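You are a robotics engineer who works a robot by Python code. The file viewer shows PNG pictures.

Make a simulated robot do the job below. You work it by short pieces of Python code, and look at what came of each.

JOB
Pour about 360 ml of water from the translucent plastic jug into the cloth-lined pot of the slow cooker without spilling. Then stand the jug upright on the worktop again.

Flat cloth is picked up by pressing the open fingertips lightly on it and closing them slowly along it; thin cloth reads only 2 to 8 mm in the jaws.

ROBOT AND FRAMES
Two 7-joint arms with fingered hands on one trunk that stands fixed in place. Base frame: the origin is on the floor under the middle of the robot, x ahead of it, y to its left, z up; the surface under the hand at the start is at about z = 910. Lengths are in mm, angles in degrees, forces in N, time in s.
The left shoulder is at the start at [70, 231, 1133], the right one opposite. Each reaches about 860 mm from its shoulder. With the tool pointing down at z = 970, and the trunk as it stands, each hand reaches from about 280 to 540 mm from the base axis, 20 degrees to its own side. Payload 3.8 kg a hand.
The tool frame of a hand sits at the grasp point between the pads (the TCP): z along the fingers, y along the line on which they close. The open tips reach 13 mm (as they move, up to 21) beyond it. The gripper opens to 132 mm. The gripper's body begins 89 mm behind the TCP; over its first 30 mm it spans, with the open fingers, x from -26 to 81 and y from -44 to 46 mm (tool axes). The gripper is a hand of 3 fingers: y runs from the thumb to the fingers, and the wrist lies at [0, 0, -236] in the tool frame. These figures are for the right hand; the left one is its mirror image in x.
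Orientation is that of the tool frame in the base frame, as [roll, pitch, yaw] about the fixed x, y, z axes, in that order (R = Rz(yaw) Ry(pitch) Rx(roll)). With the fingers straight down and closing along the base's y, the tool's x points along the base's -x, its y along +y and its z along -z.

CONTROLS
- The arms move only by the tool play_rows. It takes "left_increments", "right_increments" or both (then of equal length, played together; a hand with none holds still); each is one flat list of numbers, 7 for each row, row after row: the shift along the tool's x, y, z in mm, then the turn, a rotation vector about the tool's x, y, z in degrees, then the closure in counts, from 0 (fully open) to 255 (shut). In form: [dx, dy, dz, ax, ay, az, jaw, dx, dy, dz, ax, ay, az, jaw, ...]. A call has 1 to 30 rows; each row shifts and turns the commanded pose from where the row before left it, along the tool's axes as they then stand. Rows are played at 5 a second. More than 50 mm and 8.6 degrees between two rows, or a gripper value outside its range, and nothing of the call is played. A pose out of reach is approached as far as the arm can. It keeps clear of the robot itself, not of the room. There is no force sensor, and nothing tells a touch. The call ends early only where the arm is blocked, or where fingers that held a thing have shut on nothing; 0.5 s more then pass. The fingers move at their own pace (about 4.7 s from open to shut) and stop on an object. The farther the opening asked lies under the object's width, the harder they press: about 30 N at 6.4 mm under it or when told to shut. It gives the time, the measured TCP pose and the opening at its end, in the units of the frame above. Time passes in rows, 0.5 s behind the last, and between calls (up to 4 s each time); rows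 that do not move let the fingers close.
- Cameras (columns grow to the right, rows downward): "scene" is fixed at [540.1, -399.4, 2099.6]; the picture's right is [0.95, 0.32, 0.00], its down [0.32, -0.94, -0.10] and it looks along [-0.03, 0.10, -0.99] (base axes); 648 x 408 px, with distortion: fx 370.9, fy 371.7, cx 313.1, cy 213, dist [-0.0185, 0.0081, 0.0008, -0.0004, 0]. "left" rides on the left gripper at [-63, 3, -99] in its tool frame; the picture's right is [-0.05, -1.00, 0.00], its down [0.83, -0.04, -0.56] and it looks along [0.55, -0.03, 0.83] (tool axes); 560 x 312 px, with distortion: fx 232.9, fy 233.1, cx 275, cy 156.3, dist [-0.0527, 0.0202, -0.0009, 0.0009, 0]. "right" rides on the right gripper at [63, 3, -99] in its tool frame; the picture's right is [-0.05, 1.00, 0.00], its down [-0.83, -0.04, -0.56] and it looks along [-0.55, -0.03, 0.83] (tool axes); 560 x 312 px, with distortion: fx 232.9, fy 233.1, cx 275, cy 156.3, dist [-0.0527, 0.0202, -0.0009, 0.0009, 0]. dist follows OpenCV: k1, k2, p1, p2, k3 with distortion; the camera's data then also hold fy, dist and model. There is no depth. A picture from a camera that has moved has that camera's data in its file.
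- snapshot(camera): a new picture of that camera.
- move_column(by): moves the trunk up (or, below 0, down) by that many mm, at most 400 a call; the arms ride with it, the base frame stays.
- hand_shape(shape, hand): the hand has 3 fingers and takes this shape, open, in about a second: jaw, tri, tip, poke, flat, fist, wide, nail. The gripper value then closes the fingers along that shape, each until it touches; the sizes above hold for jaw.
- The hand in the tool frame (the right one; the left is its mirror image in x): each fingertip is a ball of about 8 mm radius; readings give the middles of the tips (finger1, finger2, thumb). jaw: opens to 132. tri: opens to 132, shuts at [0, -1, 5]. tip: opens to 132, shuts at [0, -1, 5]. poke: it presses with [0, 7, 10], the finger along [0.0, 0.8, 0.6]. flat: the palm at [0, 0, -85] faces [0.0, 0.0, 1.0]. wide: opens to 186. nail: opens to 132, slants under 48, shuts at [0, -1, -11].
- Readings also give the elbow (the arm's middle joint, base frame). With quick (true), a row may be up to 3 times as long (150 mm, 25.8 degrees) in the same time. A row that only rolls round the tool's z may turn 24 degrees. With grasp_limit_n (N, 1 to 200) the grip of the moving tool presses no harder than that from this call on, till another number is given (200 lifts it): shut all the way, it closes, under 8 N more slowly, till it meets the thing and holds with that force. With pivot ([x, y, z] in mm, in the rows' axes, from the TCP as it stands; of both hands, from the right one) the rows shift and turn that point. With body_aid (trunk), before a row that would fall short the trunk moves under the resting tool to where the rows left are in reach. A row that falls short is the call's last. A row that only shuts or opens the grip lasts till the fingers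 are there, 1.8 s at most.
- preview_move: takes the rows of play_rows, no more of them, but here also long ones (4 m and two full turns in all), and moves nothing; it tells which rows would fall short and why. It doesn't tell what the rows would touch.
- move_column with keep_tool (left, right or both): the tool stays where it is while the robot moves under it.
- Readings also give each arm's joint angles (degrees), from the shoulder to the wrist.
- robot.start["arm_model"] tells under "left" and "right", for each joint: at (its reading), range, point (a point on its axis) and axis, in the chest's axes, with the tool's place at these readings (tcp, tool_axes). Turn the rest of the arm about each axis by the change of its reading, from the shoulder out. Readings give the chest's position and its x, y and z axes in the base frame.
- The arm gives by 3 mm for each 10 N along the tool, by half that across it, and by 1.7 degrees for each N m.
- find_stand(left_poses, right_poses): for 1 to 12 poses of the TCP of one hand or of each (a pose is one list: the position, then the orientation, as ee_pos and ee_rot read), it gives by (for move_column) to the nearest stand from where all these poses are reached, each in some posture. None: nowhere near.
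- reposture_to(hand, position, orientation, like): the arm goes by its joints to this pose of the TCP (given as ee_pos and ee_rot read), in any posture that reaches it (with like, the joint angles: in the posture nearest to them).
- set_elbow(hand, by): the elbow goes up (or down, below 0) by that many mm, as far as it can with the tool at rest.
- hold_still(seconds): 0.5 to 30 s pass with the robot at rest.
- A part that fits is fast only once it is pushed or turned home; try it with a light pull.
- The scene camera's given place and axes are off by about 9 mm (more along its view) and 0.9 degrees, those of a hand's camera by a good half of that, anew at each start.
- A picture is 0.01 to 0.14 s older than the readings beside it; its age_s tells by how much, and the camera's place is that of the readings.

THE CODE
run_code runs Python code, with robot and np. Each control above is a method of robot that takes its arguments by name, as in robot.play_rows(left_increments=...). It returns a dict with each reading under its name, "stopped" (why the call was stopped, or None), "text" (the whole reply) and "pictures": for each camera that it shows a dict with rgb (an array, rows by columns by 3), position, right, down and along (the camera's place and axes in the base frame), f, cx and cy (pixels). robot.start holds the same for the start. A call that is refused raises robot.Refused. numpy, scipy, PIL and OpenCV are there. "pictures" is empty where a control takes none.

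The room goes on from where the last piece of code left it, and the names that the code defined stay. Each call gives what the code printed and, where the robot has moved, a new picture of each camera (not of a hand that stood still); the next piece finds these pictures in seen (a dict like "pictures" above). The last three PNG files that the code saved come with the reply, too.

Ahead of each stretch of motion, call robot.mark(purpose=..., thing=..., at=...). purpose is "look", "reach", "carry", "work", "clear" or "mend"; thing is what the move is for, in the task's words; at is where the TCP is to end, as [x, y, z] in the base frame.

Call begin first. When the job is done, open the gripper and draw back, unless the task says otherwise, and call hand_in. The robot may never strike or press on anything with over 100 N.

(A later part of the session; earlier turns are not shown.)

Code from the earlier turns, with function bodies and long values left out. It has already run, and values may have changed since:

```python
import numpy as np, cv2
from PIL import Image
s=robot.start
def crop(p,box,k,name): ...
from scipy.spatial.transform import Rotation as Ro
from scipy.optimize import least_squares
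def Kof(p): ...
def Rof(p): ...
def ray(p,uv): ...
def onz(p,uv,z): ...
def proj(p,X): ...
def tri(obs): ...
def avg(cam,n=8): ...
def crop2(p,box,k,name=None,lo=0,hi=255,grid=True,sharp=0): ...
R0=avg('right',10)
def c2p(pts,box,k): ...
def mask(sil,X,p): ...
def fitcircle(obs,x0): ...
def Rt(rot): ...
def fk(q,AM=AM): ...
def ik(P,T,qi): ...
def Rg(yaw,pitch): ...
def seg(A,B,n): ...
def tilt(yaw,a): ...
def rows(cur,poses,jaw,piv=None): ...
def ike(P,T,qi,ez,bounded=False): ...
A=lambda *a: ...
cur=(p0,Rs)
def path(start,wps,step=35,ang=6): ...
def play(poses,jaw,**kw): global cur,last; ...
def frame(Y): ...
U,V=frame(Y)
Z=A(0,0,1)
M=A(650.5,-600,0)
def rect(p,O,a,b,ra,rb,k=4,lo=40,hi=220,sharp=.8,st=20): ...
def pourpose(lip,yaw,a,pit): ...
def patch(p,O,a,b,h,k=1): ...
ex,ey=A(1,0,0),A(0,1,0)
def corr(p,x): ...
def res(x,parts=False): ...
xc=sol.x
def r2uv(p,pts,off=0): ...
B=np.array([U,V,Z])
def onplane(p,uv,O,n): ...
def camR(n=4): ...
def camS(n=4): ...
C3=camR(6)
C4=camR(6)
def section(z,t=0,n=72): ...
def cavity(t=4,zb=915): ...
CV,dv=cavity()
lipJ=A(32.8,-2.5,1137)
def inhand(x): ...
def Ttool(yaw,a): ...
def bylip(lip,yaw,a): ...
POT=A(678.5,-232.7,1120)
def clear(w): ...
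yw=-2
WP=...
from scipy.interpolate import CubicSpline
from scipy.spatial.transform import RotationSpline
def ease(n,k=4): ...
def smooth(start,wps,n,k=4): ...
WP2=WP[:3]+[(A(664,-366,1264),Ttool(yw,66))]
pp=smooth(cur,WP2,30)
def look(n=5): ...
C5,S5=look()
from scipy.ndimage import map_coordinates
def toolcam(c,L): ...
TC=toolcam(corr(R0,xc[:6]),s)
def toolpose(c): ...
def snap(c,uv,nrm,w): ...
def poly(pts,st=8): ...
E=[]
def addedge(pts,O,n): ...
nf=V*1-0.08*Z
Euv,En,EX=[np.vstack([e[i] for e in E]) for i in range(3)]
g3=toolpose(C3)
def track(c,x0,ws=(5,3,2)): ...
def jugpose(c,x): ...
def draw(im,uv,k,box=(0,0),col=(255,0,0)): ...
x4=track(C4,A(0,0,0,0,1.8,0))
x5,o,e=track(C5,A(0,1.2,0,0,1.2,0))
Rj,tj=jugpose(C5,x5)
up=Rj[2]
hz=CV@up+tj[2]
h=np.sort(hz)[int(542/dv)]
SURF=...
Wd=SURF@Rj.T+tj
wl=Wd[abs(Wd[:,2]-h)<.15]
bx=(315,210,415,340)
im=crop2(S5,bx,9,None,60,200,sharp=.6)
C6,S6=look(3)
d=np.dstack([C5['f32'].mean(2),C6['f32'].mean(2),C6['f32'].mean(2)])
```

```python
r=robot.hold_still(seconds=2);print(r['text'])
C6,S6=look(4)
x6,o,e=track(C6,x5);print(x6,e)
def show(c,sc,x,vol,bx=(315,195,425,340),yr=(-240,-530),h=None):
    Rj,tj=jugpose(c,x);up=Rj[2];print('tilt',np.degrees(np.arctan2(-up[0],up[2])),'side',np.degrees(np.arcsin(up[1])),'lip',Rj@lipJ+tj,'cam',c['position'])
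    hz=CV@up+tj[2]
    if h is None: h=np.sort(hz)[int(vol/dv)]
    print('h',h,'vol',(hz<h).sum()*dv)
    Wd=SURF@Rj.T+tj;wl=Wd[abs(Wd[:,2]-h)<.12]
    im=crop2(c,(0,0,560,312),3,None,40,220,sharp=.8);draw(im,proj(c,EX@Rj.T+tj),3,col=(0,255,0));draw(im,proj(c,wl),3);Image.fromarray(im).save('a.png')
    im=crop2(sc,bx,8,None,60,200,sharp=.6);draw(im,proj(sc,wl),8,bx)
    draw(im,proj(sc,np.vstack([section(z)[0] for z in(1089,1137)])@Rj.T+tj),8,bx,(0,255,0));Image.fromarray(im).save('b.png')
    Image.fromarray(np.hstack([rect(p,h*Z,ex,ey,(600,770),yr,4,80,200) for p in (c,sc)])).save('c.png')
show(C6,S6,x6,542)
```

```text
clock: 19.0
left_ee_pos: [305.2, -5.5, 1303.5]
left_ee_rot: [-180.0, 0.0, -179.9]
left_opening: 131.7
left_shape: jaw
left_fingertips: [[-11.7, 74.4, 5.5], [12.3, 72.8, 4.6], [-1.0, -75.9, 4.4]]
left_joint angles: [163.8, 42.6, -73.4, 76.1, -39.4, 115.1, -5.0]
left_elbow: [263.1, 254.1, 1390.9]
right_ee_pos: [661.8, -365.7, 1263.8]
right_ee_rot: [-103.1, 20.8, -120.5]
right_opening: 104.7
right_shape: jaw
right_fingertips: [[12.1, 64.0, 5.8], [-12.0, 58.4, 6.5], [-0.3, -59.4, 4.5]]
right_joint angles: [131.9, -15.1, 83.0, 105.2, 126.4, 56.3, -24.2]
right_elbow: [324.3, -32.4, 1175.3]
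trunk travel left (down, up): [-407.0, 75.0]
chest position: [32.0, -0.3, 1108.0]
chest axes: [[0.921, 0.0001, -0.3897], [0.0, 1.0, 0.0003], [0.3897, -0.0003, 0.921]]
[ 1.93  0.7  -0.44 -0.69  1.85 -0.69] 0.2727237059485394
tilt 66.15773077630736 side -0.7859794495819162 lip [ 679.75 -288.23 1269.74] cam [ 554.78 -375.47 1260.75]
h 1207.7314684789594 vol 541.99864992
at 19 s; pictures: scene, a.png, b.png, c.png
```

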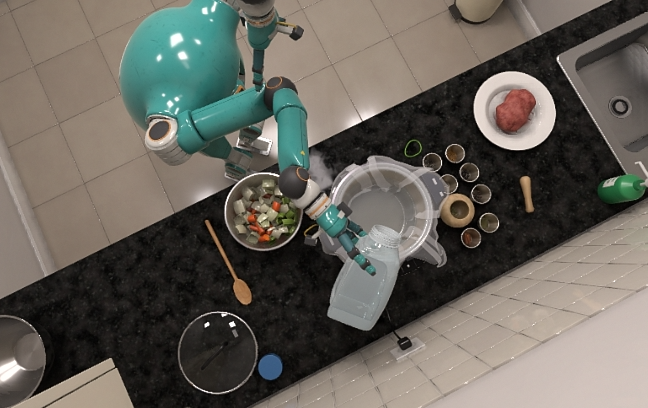

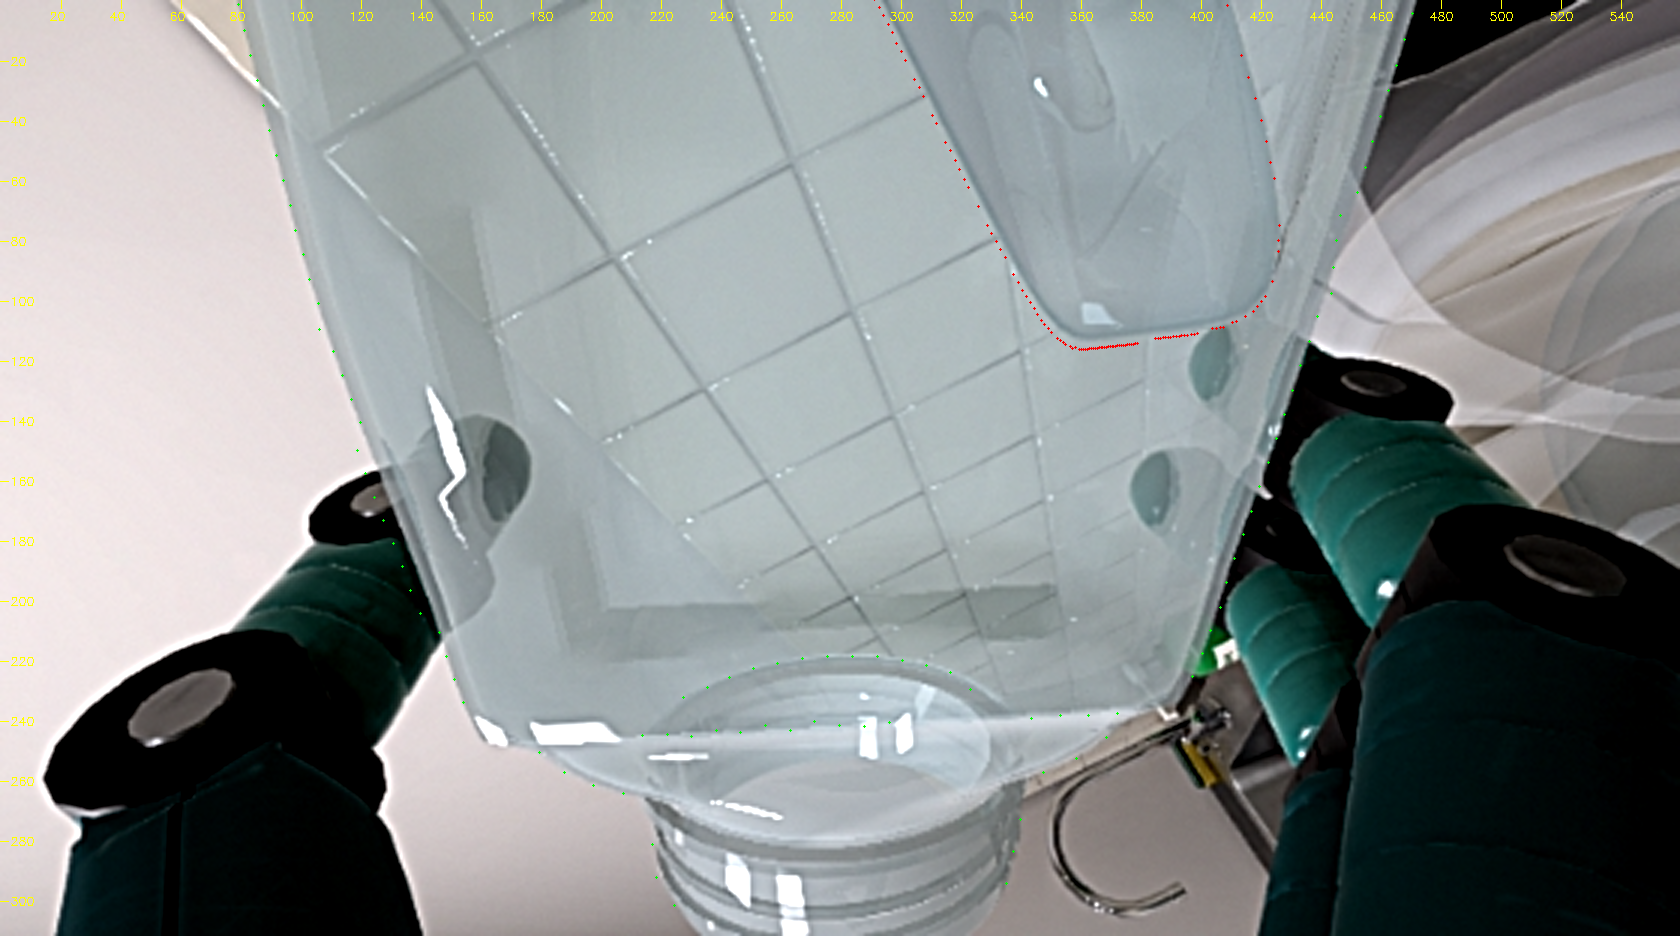

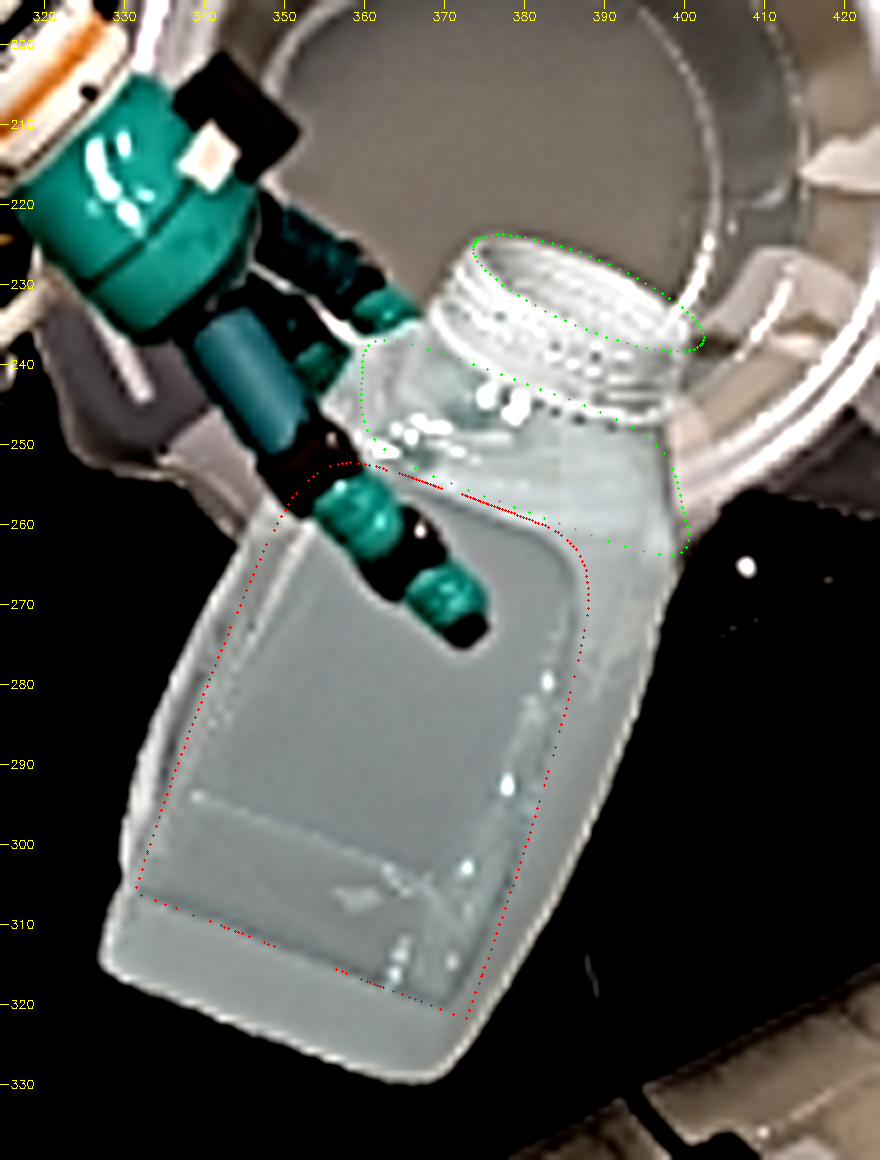

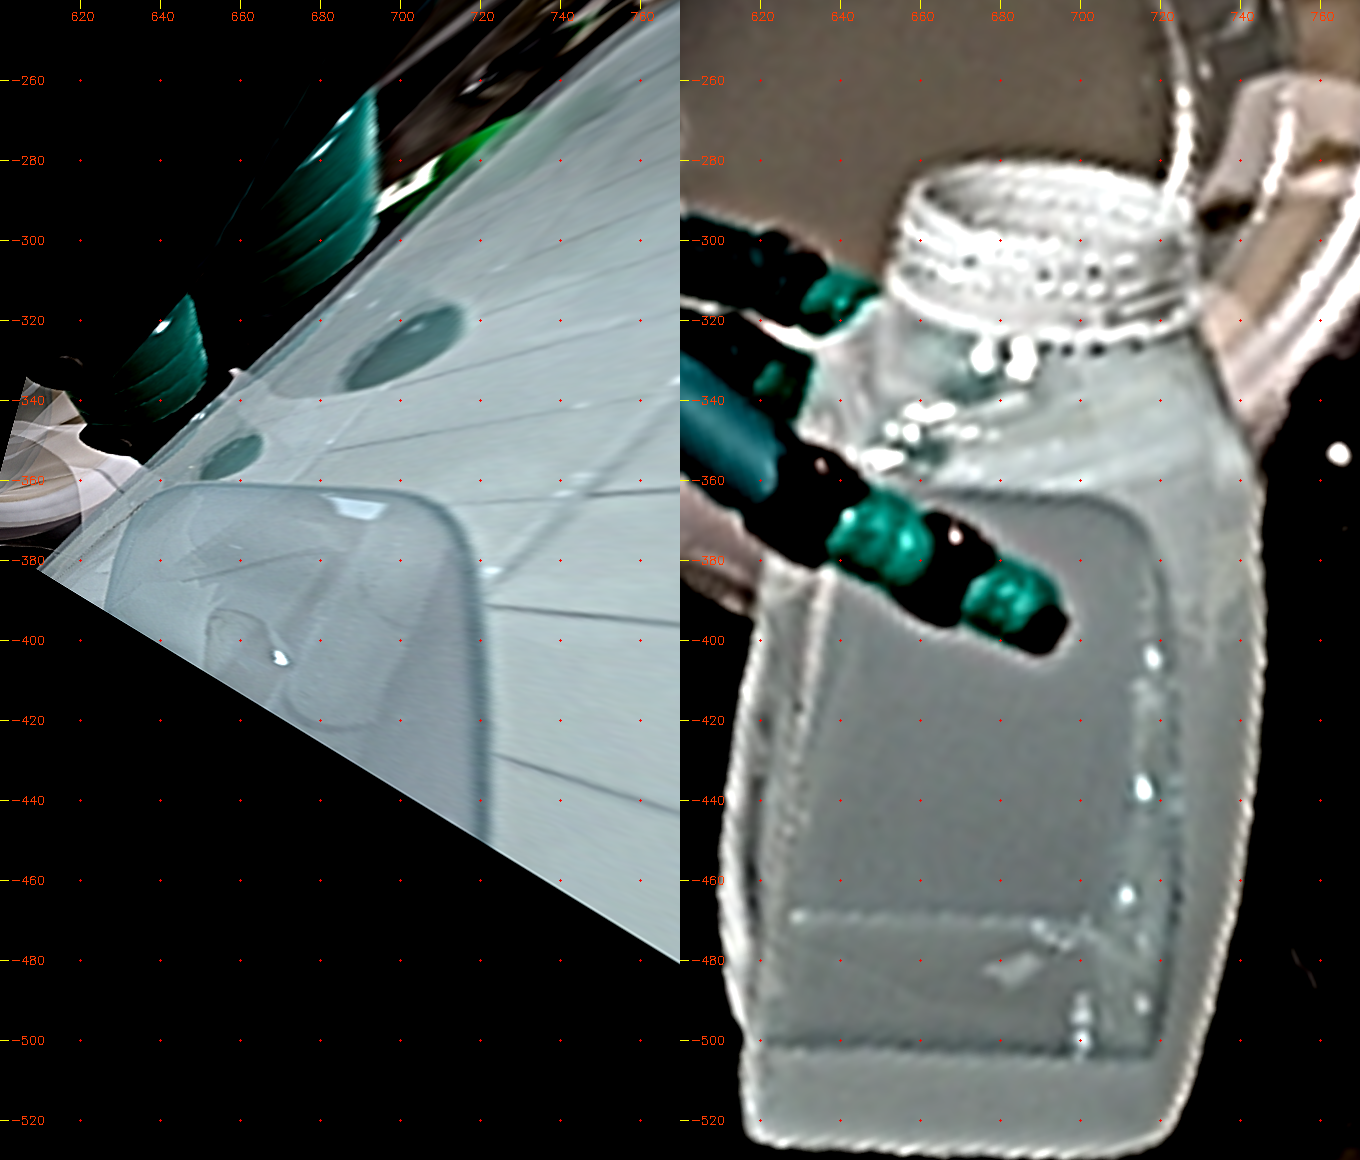

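```python
im=crop2(C3,(60,0,480,312),4,None,110,200,sharp=.5);draw(im,Euv,4,(60,0));Image.fromarray(im).save('a.png')
Rj,tj=jugpose(C6,x6)
im=crop2(C6,(60,0,480,312),4,None,110,220,sharp=.5);draw(im,proj(C6,EX@Rj.T+tj),4,(60,0));Image.fromarray(im).save('b.png')
```

```text
at 19 s; pictures: a.png, b.png
```

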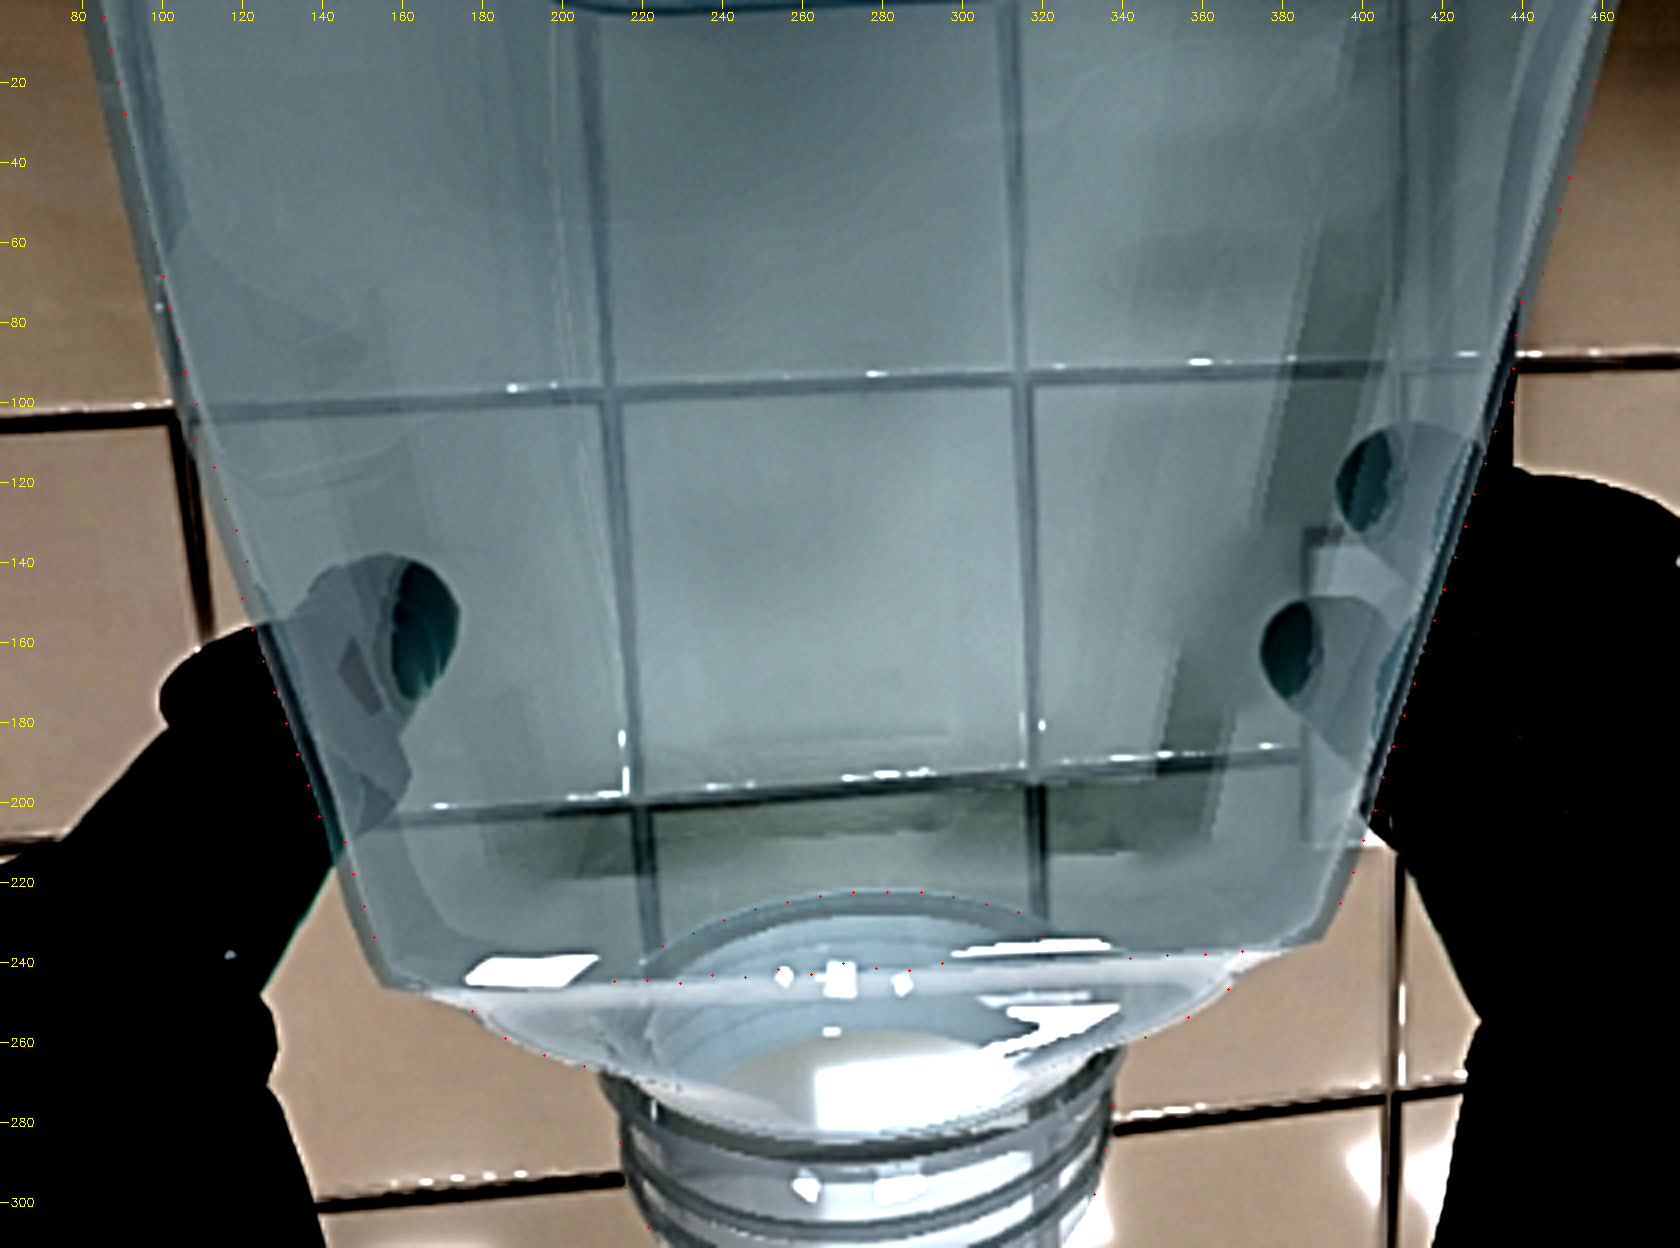

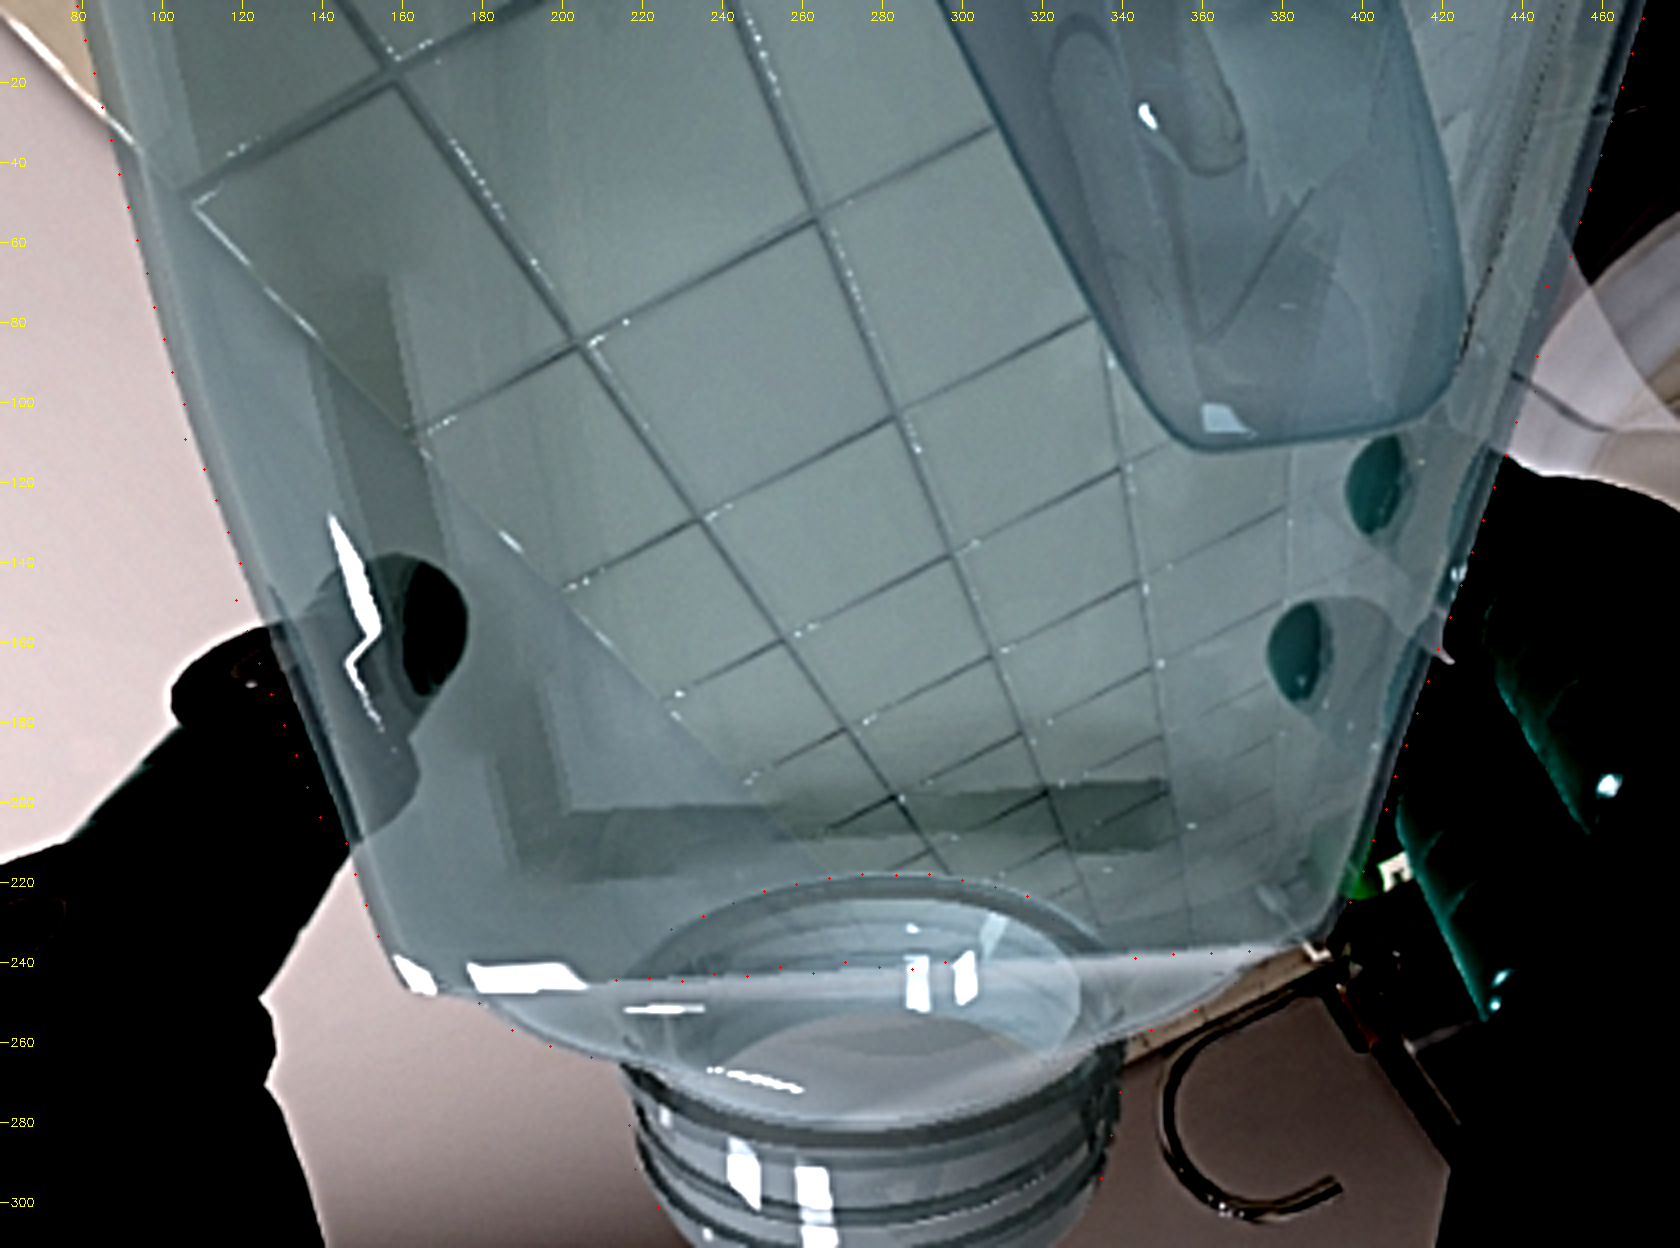

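```python
E=[]
def addedge(pts,O,n,w=1.25):
    uv,nr=poly(pts);o=snap(C3,uv,nr,w);d=((o-uv)*nr).sum(1);t=np.linspace(-1,1,len(d));deg=min(3,len(d)//4)
    c=least_squares(lambda c:(np.polyval(c,t)-d)/.3,np.zeros(deg+1),loss='cauchy').x
    uv=uv+np.polyval(c,t)[:,None]*nr;E.append((uv,nr,(onplane(C3,uv,O,n)-M)@B.T))
addedge([(80.9,4),(93,55),(106.3,105),(120.5,150),(137.3,198),(149.7,234)],M-50*V+1089*Z,nf)
addedge([(463,4),(448.6,55),(434,105),(419.4,150),(404.2,198),(394.5,225)],M-50*V+1089*Z,nf)
addedge([(213,244.7),(230,243.8),(246,243)],M-50*V,V,.5)
addedge([(342,238.8),(370,237.3)],M-50*V,V)
addedge([(225,236),(248,226.7),(275,222.2),(305,225),(321,232.5)],1116*Z,Z)
addedge([(214.5,285),(216,296),(221.5,306)],M-12*V,V)
addedge([(337.5,276),(335.7,287),(333,298)],M-12*V,V)
addedge([(180,255),(195,263),(206,266)],M-35*V,V)
addedge([(345,258.5),(356,253.5),(366,246.5)],M-35*V,V)
Euv,En,EX=[np.vstack([e[i] for e in E]) for i in range(3)]
for c,x in((C4,A(0,0,0,0,1,0)),(C5,A(1,1,0,0,1.3,0)),(C6,A(1,1,0,0,1.8,0))):
    x,o,e=track(c,x,(4,2,1.5));Rj,tj=jugpose(c,x);print(x,e,np.degrees(np.arctan2(-Rj[2,0],Rj[2,2])),np.degrees(Rj[2,1]))
x6=x;RJ,tJ=inhand(x6)
PW=[bylip(POT+A(0,-30,120),yw,76),bylip(POT+A(0,-15,92),yw,86)]
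pp=smooth(cur,PW,18,6);print(np.min([clear(w) for w in pp],0))
fin=[bylip(POT+A(0,-15,h),yw,a) for a,h in[(92,80),(98,71),(103,66)]];print([clear(w) for w in fin])
pv=robot.preview_move(right_increments=rows(cur,PW+fin,255))['text'];print(pv)
if pv.startswith('every'):
    robot.mark(purpose='work',thing='pour water from the jug into the pot',at=pp[-1][0].tolist())
    r=play(pp+[pp[-1]]*7,255)
    C7,S7=look(4);x7,o,e=track(C7,x6);print(x7,e);show(C7,S7,x7,535,(315,185,425,330),(-220,-500))
```

```text
[ 0.32  0.09  0.26  0.29  0.72 -0.16] 0.19387349716002242 0.2813386412298161 -0.4235474876148249
[ 0.7   1.38  0.54 -0.47  1.18 -0.58] 0.23419836358445656 66.12997858176495 -0.2729567782258328
[ 0.63  1.36  0.53 -0.65  2.   -0.63] 0.23528595955207257 66.12303431673281 -0.7919438776558103
[ 28 108  99]
[(33, 142, 115), (32, 142, 121), (32, 143, 129)]
every row is in reach
right fingertips at the last pose, as now bent (base frame): [[659.0, -339.0, 1171.0], [671.0, -318.0, 1171.0], [667.0, -302.0, 1289.0]]
stopped None t 24.1
right_ee_pos [660.2, -322.8, 1236.0]
right_ee_rot [-92.7, 3.8, -118.3]
right_opening 104.7
right_shape jaw
right_fingertips [[12.1, 64.0, 5.8], [-12.0, 58.4, 6.5], [-0.3, -59.4, 4.5]]
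right_joint angles [107.5, -22.8, 59.4, 111.8, 133.7, 53.3, -26.8]
right_elbow [316.7, -30.1, 1050.3]
right joints allow a turn about the tool's z of [200.0, -200.0]
chest position [31.9, -0.3, 1108.4]
aim [ 661.04 -323.04 1235.28] [ -92.95    3.52 -118.34]
[ 0.12  1.3   0.5  -0.47  1.83 -0.5 ] 0.2482135427085227
tilt 85.79930217092482 side 0.5203326948675496 lip [ 678.19 -245.71 1214.31] cam [ 551.07 -331.77 1234.87]
h 1200.663771511283 vol 534.99765792
at 24 s; pictures: scene, right, a.png, b.png, c.png
```

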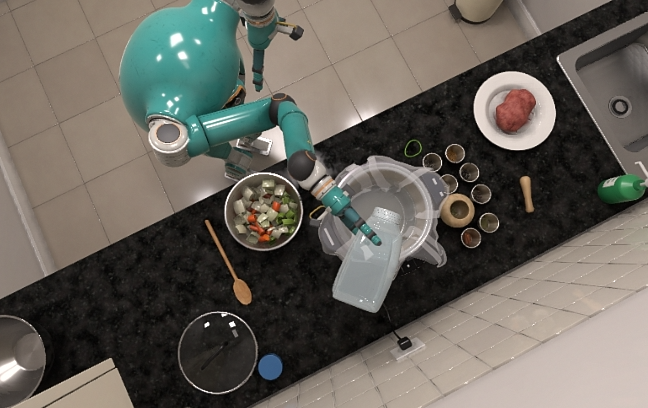

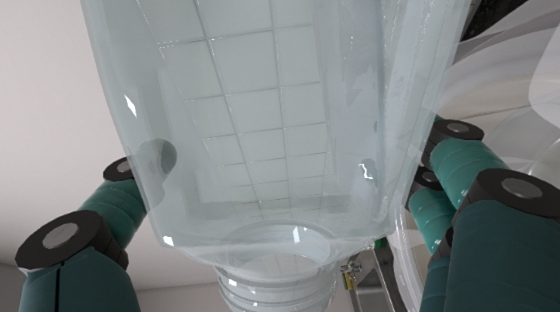

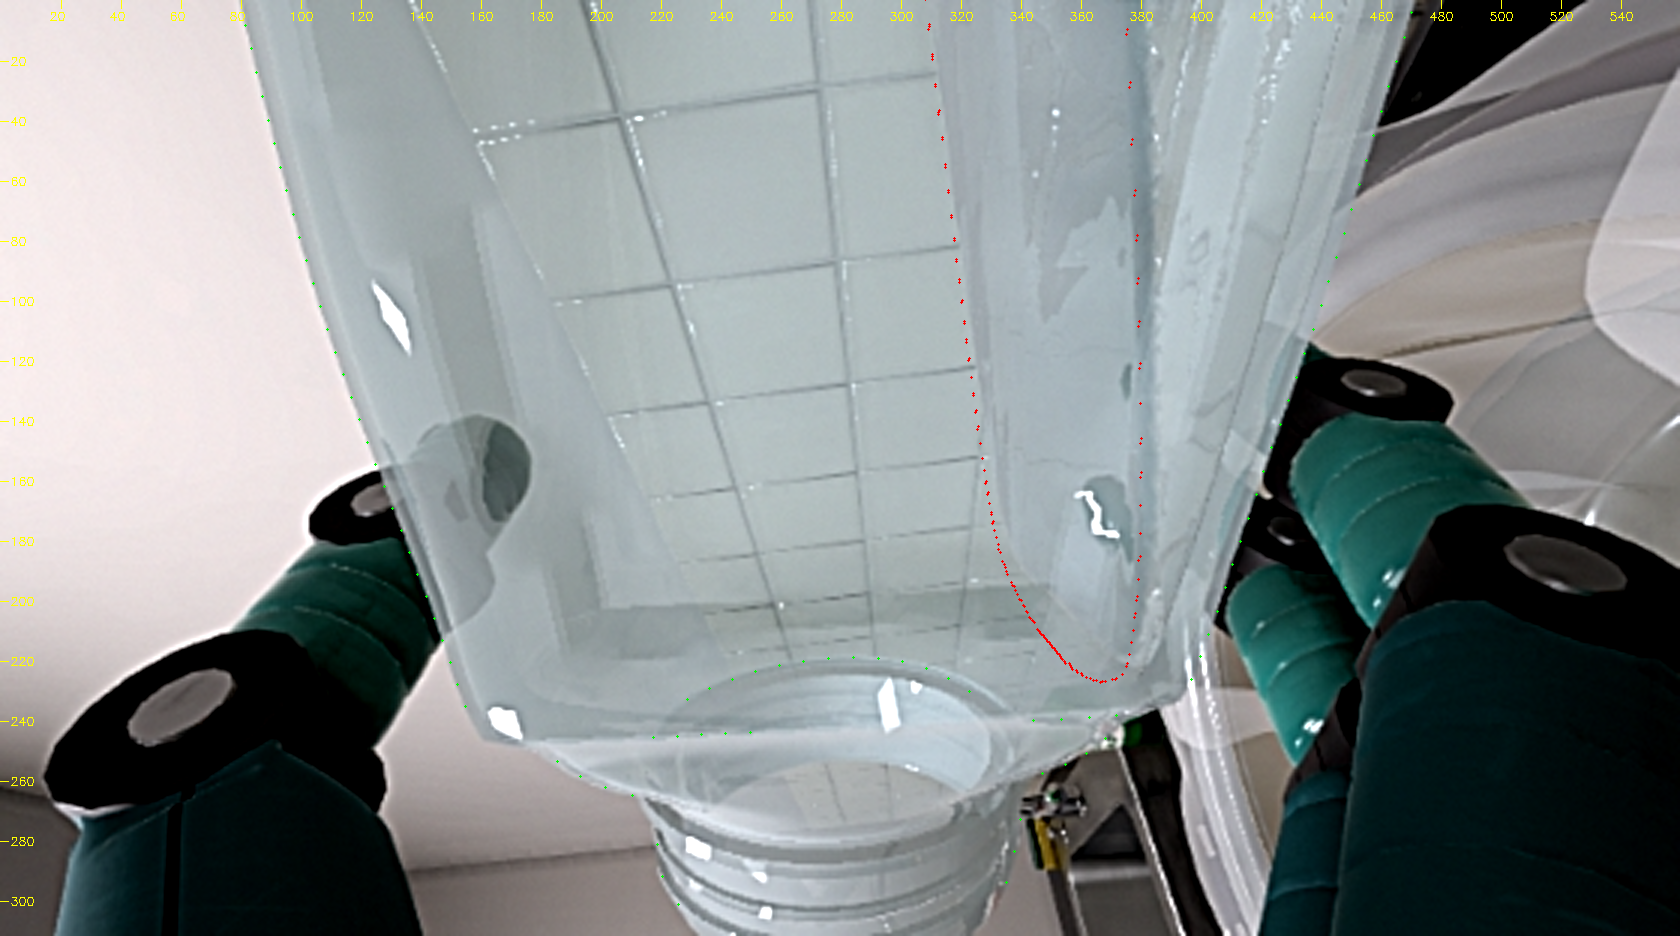

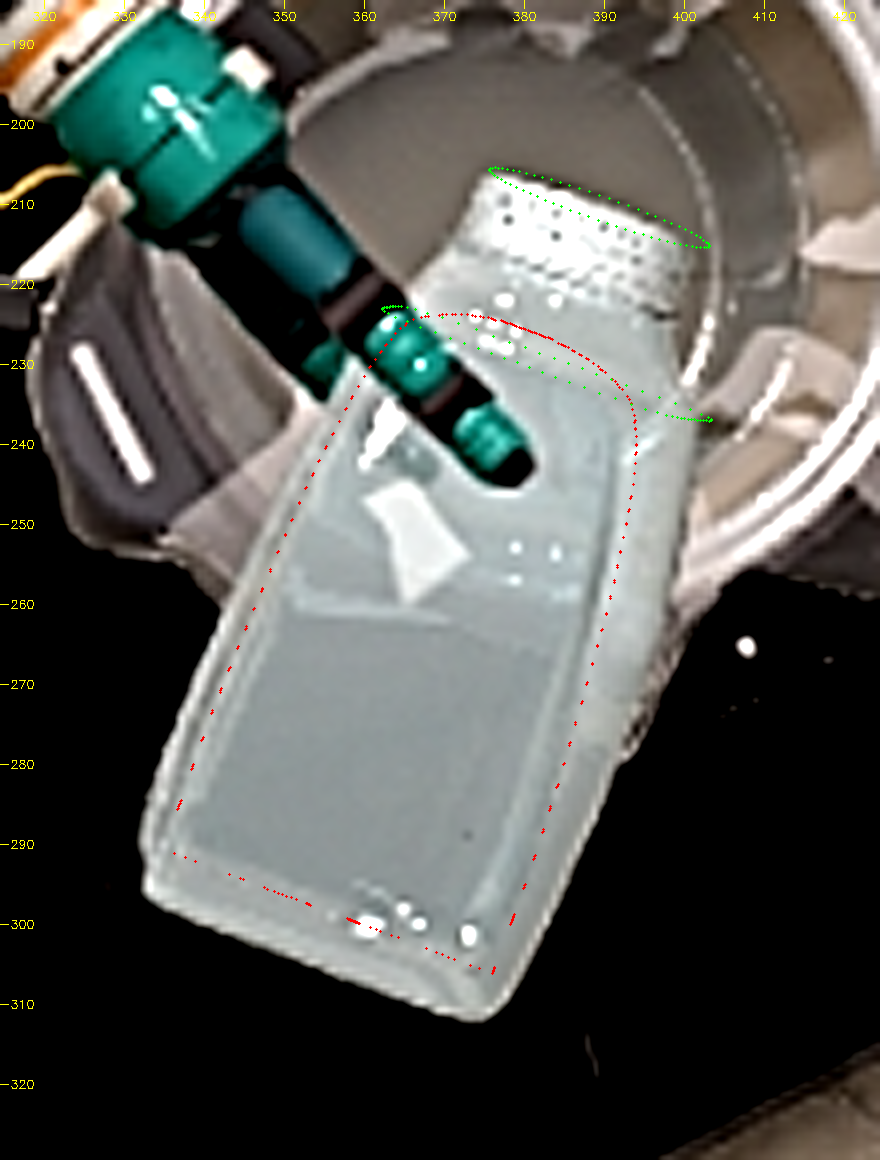

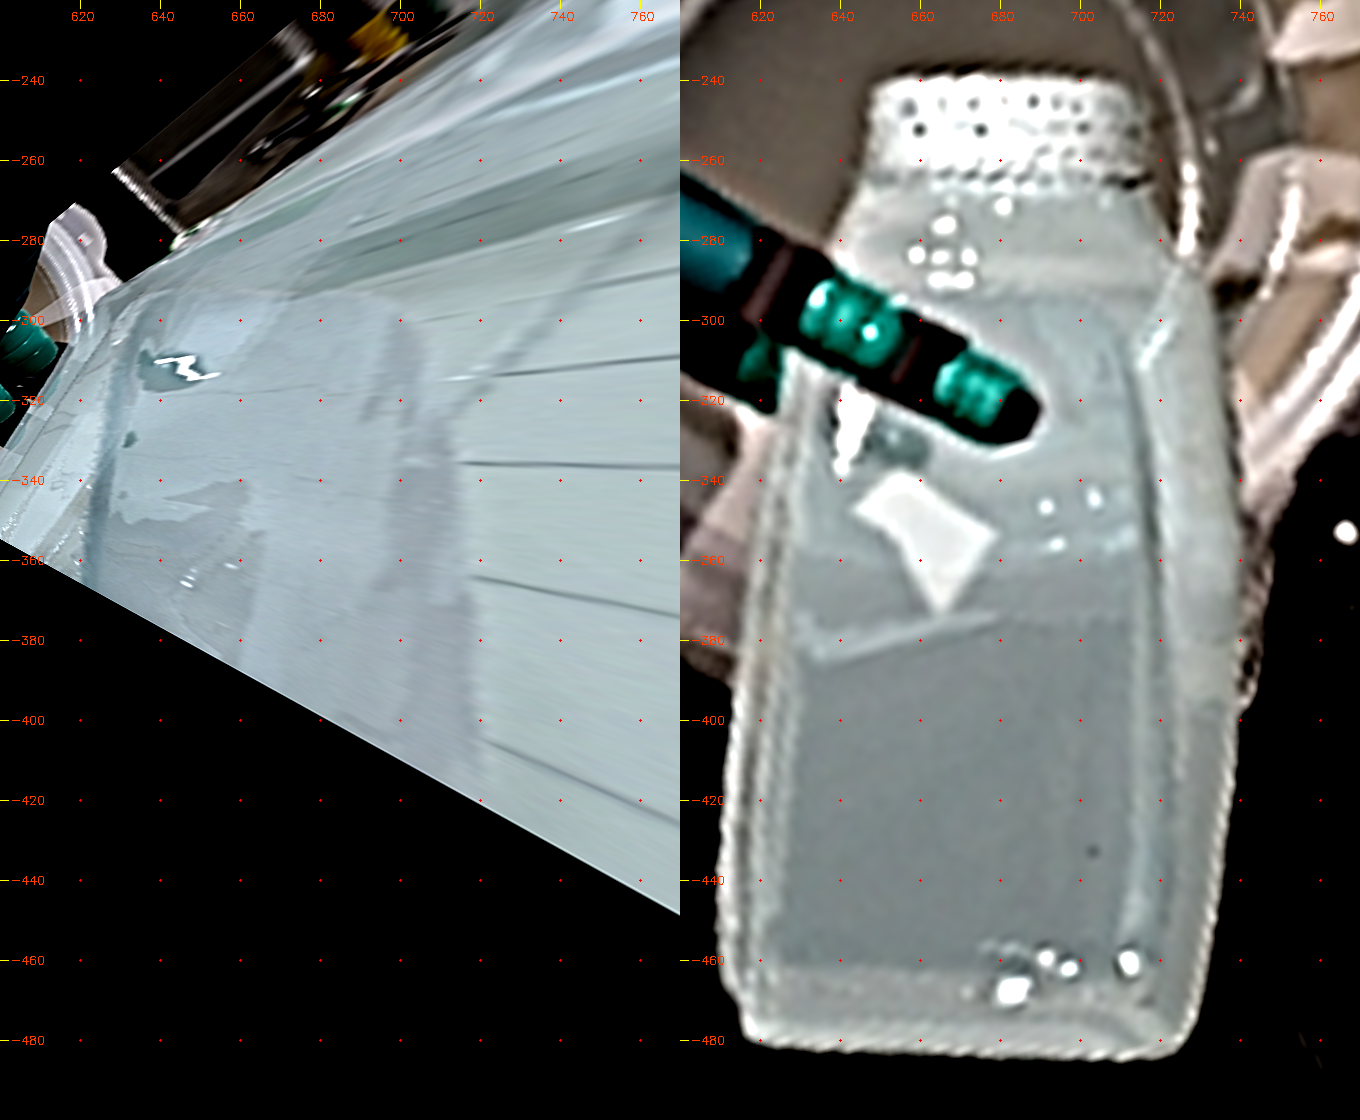

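```python
def pose_at(a): return bylip(POT+A(0,-17,np.interp(a,[86,92,98,103],[91,78,67,62])),yw,a)
pp=[pose_at(86+13.5*t) for t in ease(24,5)]
print(np.min([clear(w) for w in pp],0))
robot.mark(purpose='work',thing='pour water from the jug into the pot',at=pp[-1][0].tolist())
r=play(pp+[pp[-1]]*6,255)
C8,S8=look(3);x8,o,e=track(C8,x7);print(x8,e);show(C8,S8,x8,300,(315,175,435,320),(-200,-490))
```

```text
[ 28 139 111]
stopped None t 30.2
right_ee_pos [658.0, -310.4, 1231.9]
right_ee_rot [-86.7, -8.1, -118.3]
right_opening 104.7
right_shape jaw
right_fingertips [[12.1, 64.0, 5.8], [-12.0, 58.4, 6.5], [-0.3, -59.4, 4.5]]
right_joint angles [86.1, -10.7, 32.7, 113.0, 139.6, 60.6, -19.8]
right_elbow [329.9, -105.4, 961.5]
right joints allow a turn about the tool's z of [210.0, -200.0]
chest position [29.3, 2.9, 1106.7]
aim [ 661.3  -317.51 1225.86] [ -86.94   -8.58 -118.6 ]
[ 0.18  1.16  0.42  0.25  1.54 -0.21] 0.2409046785542117
tilt 99.29815836419691 side 1.3390945952784472 lip [ 674.86 -240.62 1190.74] cam [ 548.68 -320.48 1231.32]
h 1195.4554830374666 vol 299.99769312
at 33 s; pictures: scene, right, left, a.png, b.png, c.png
```

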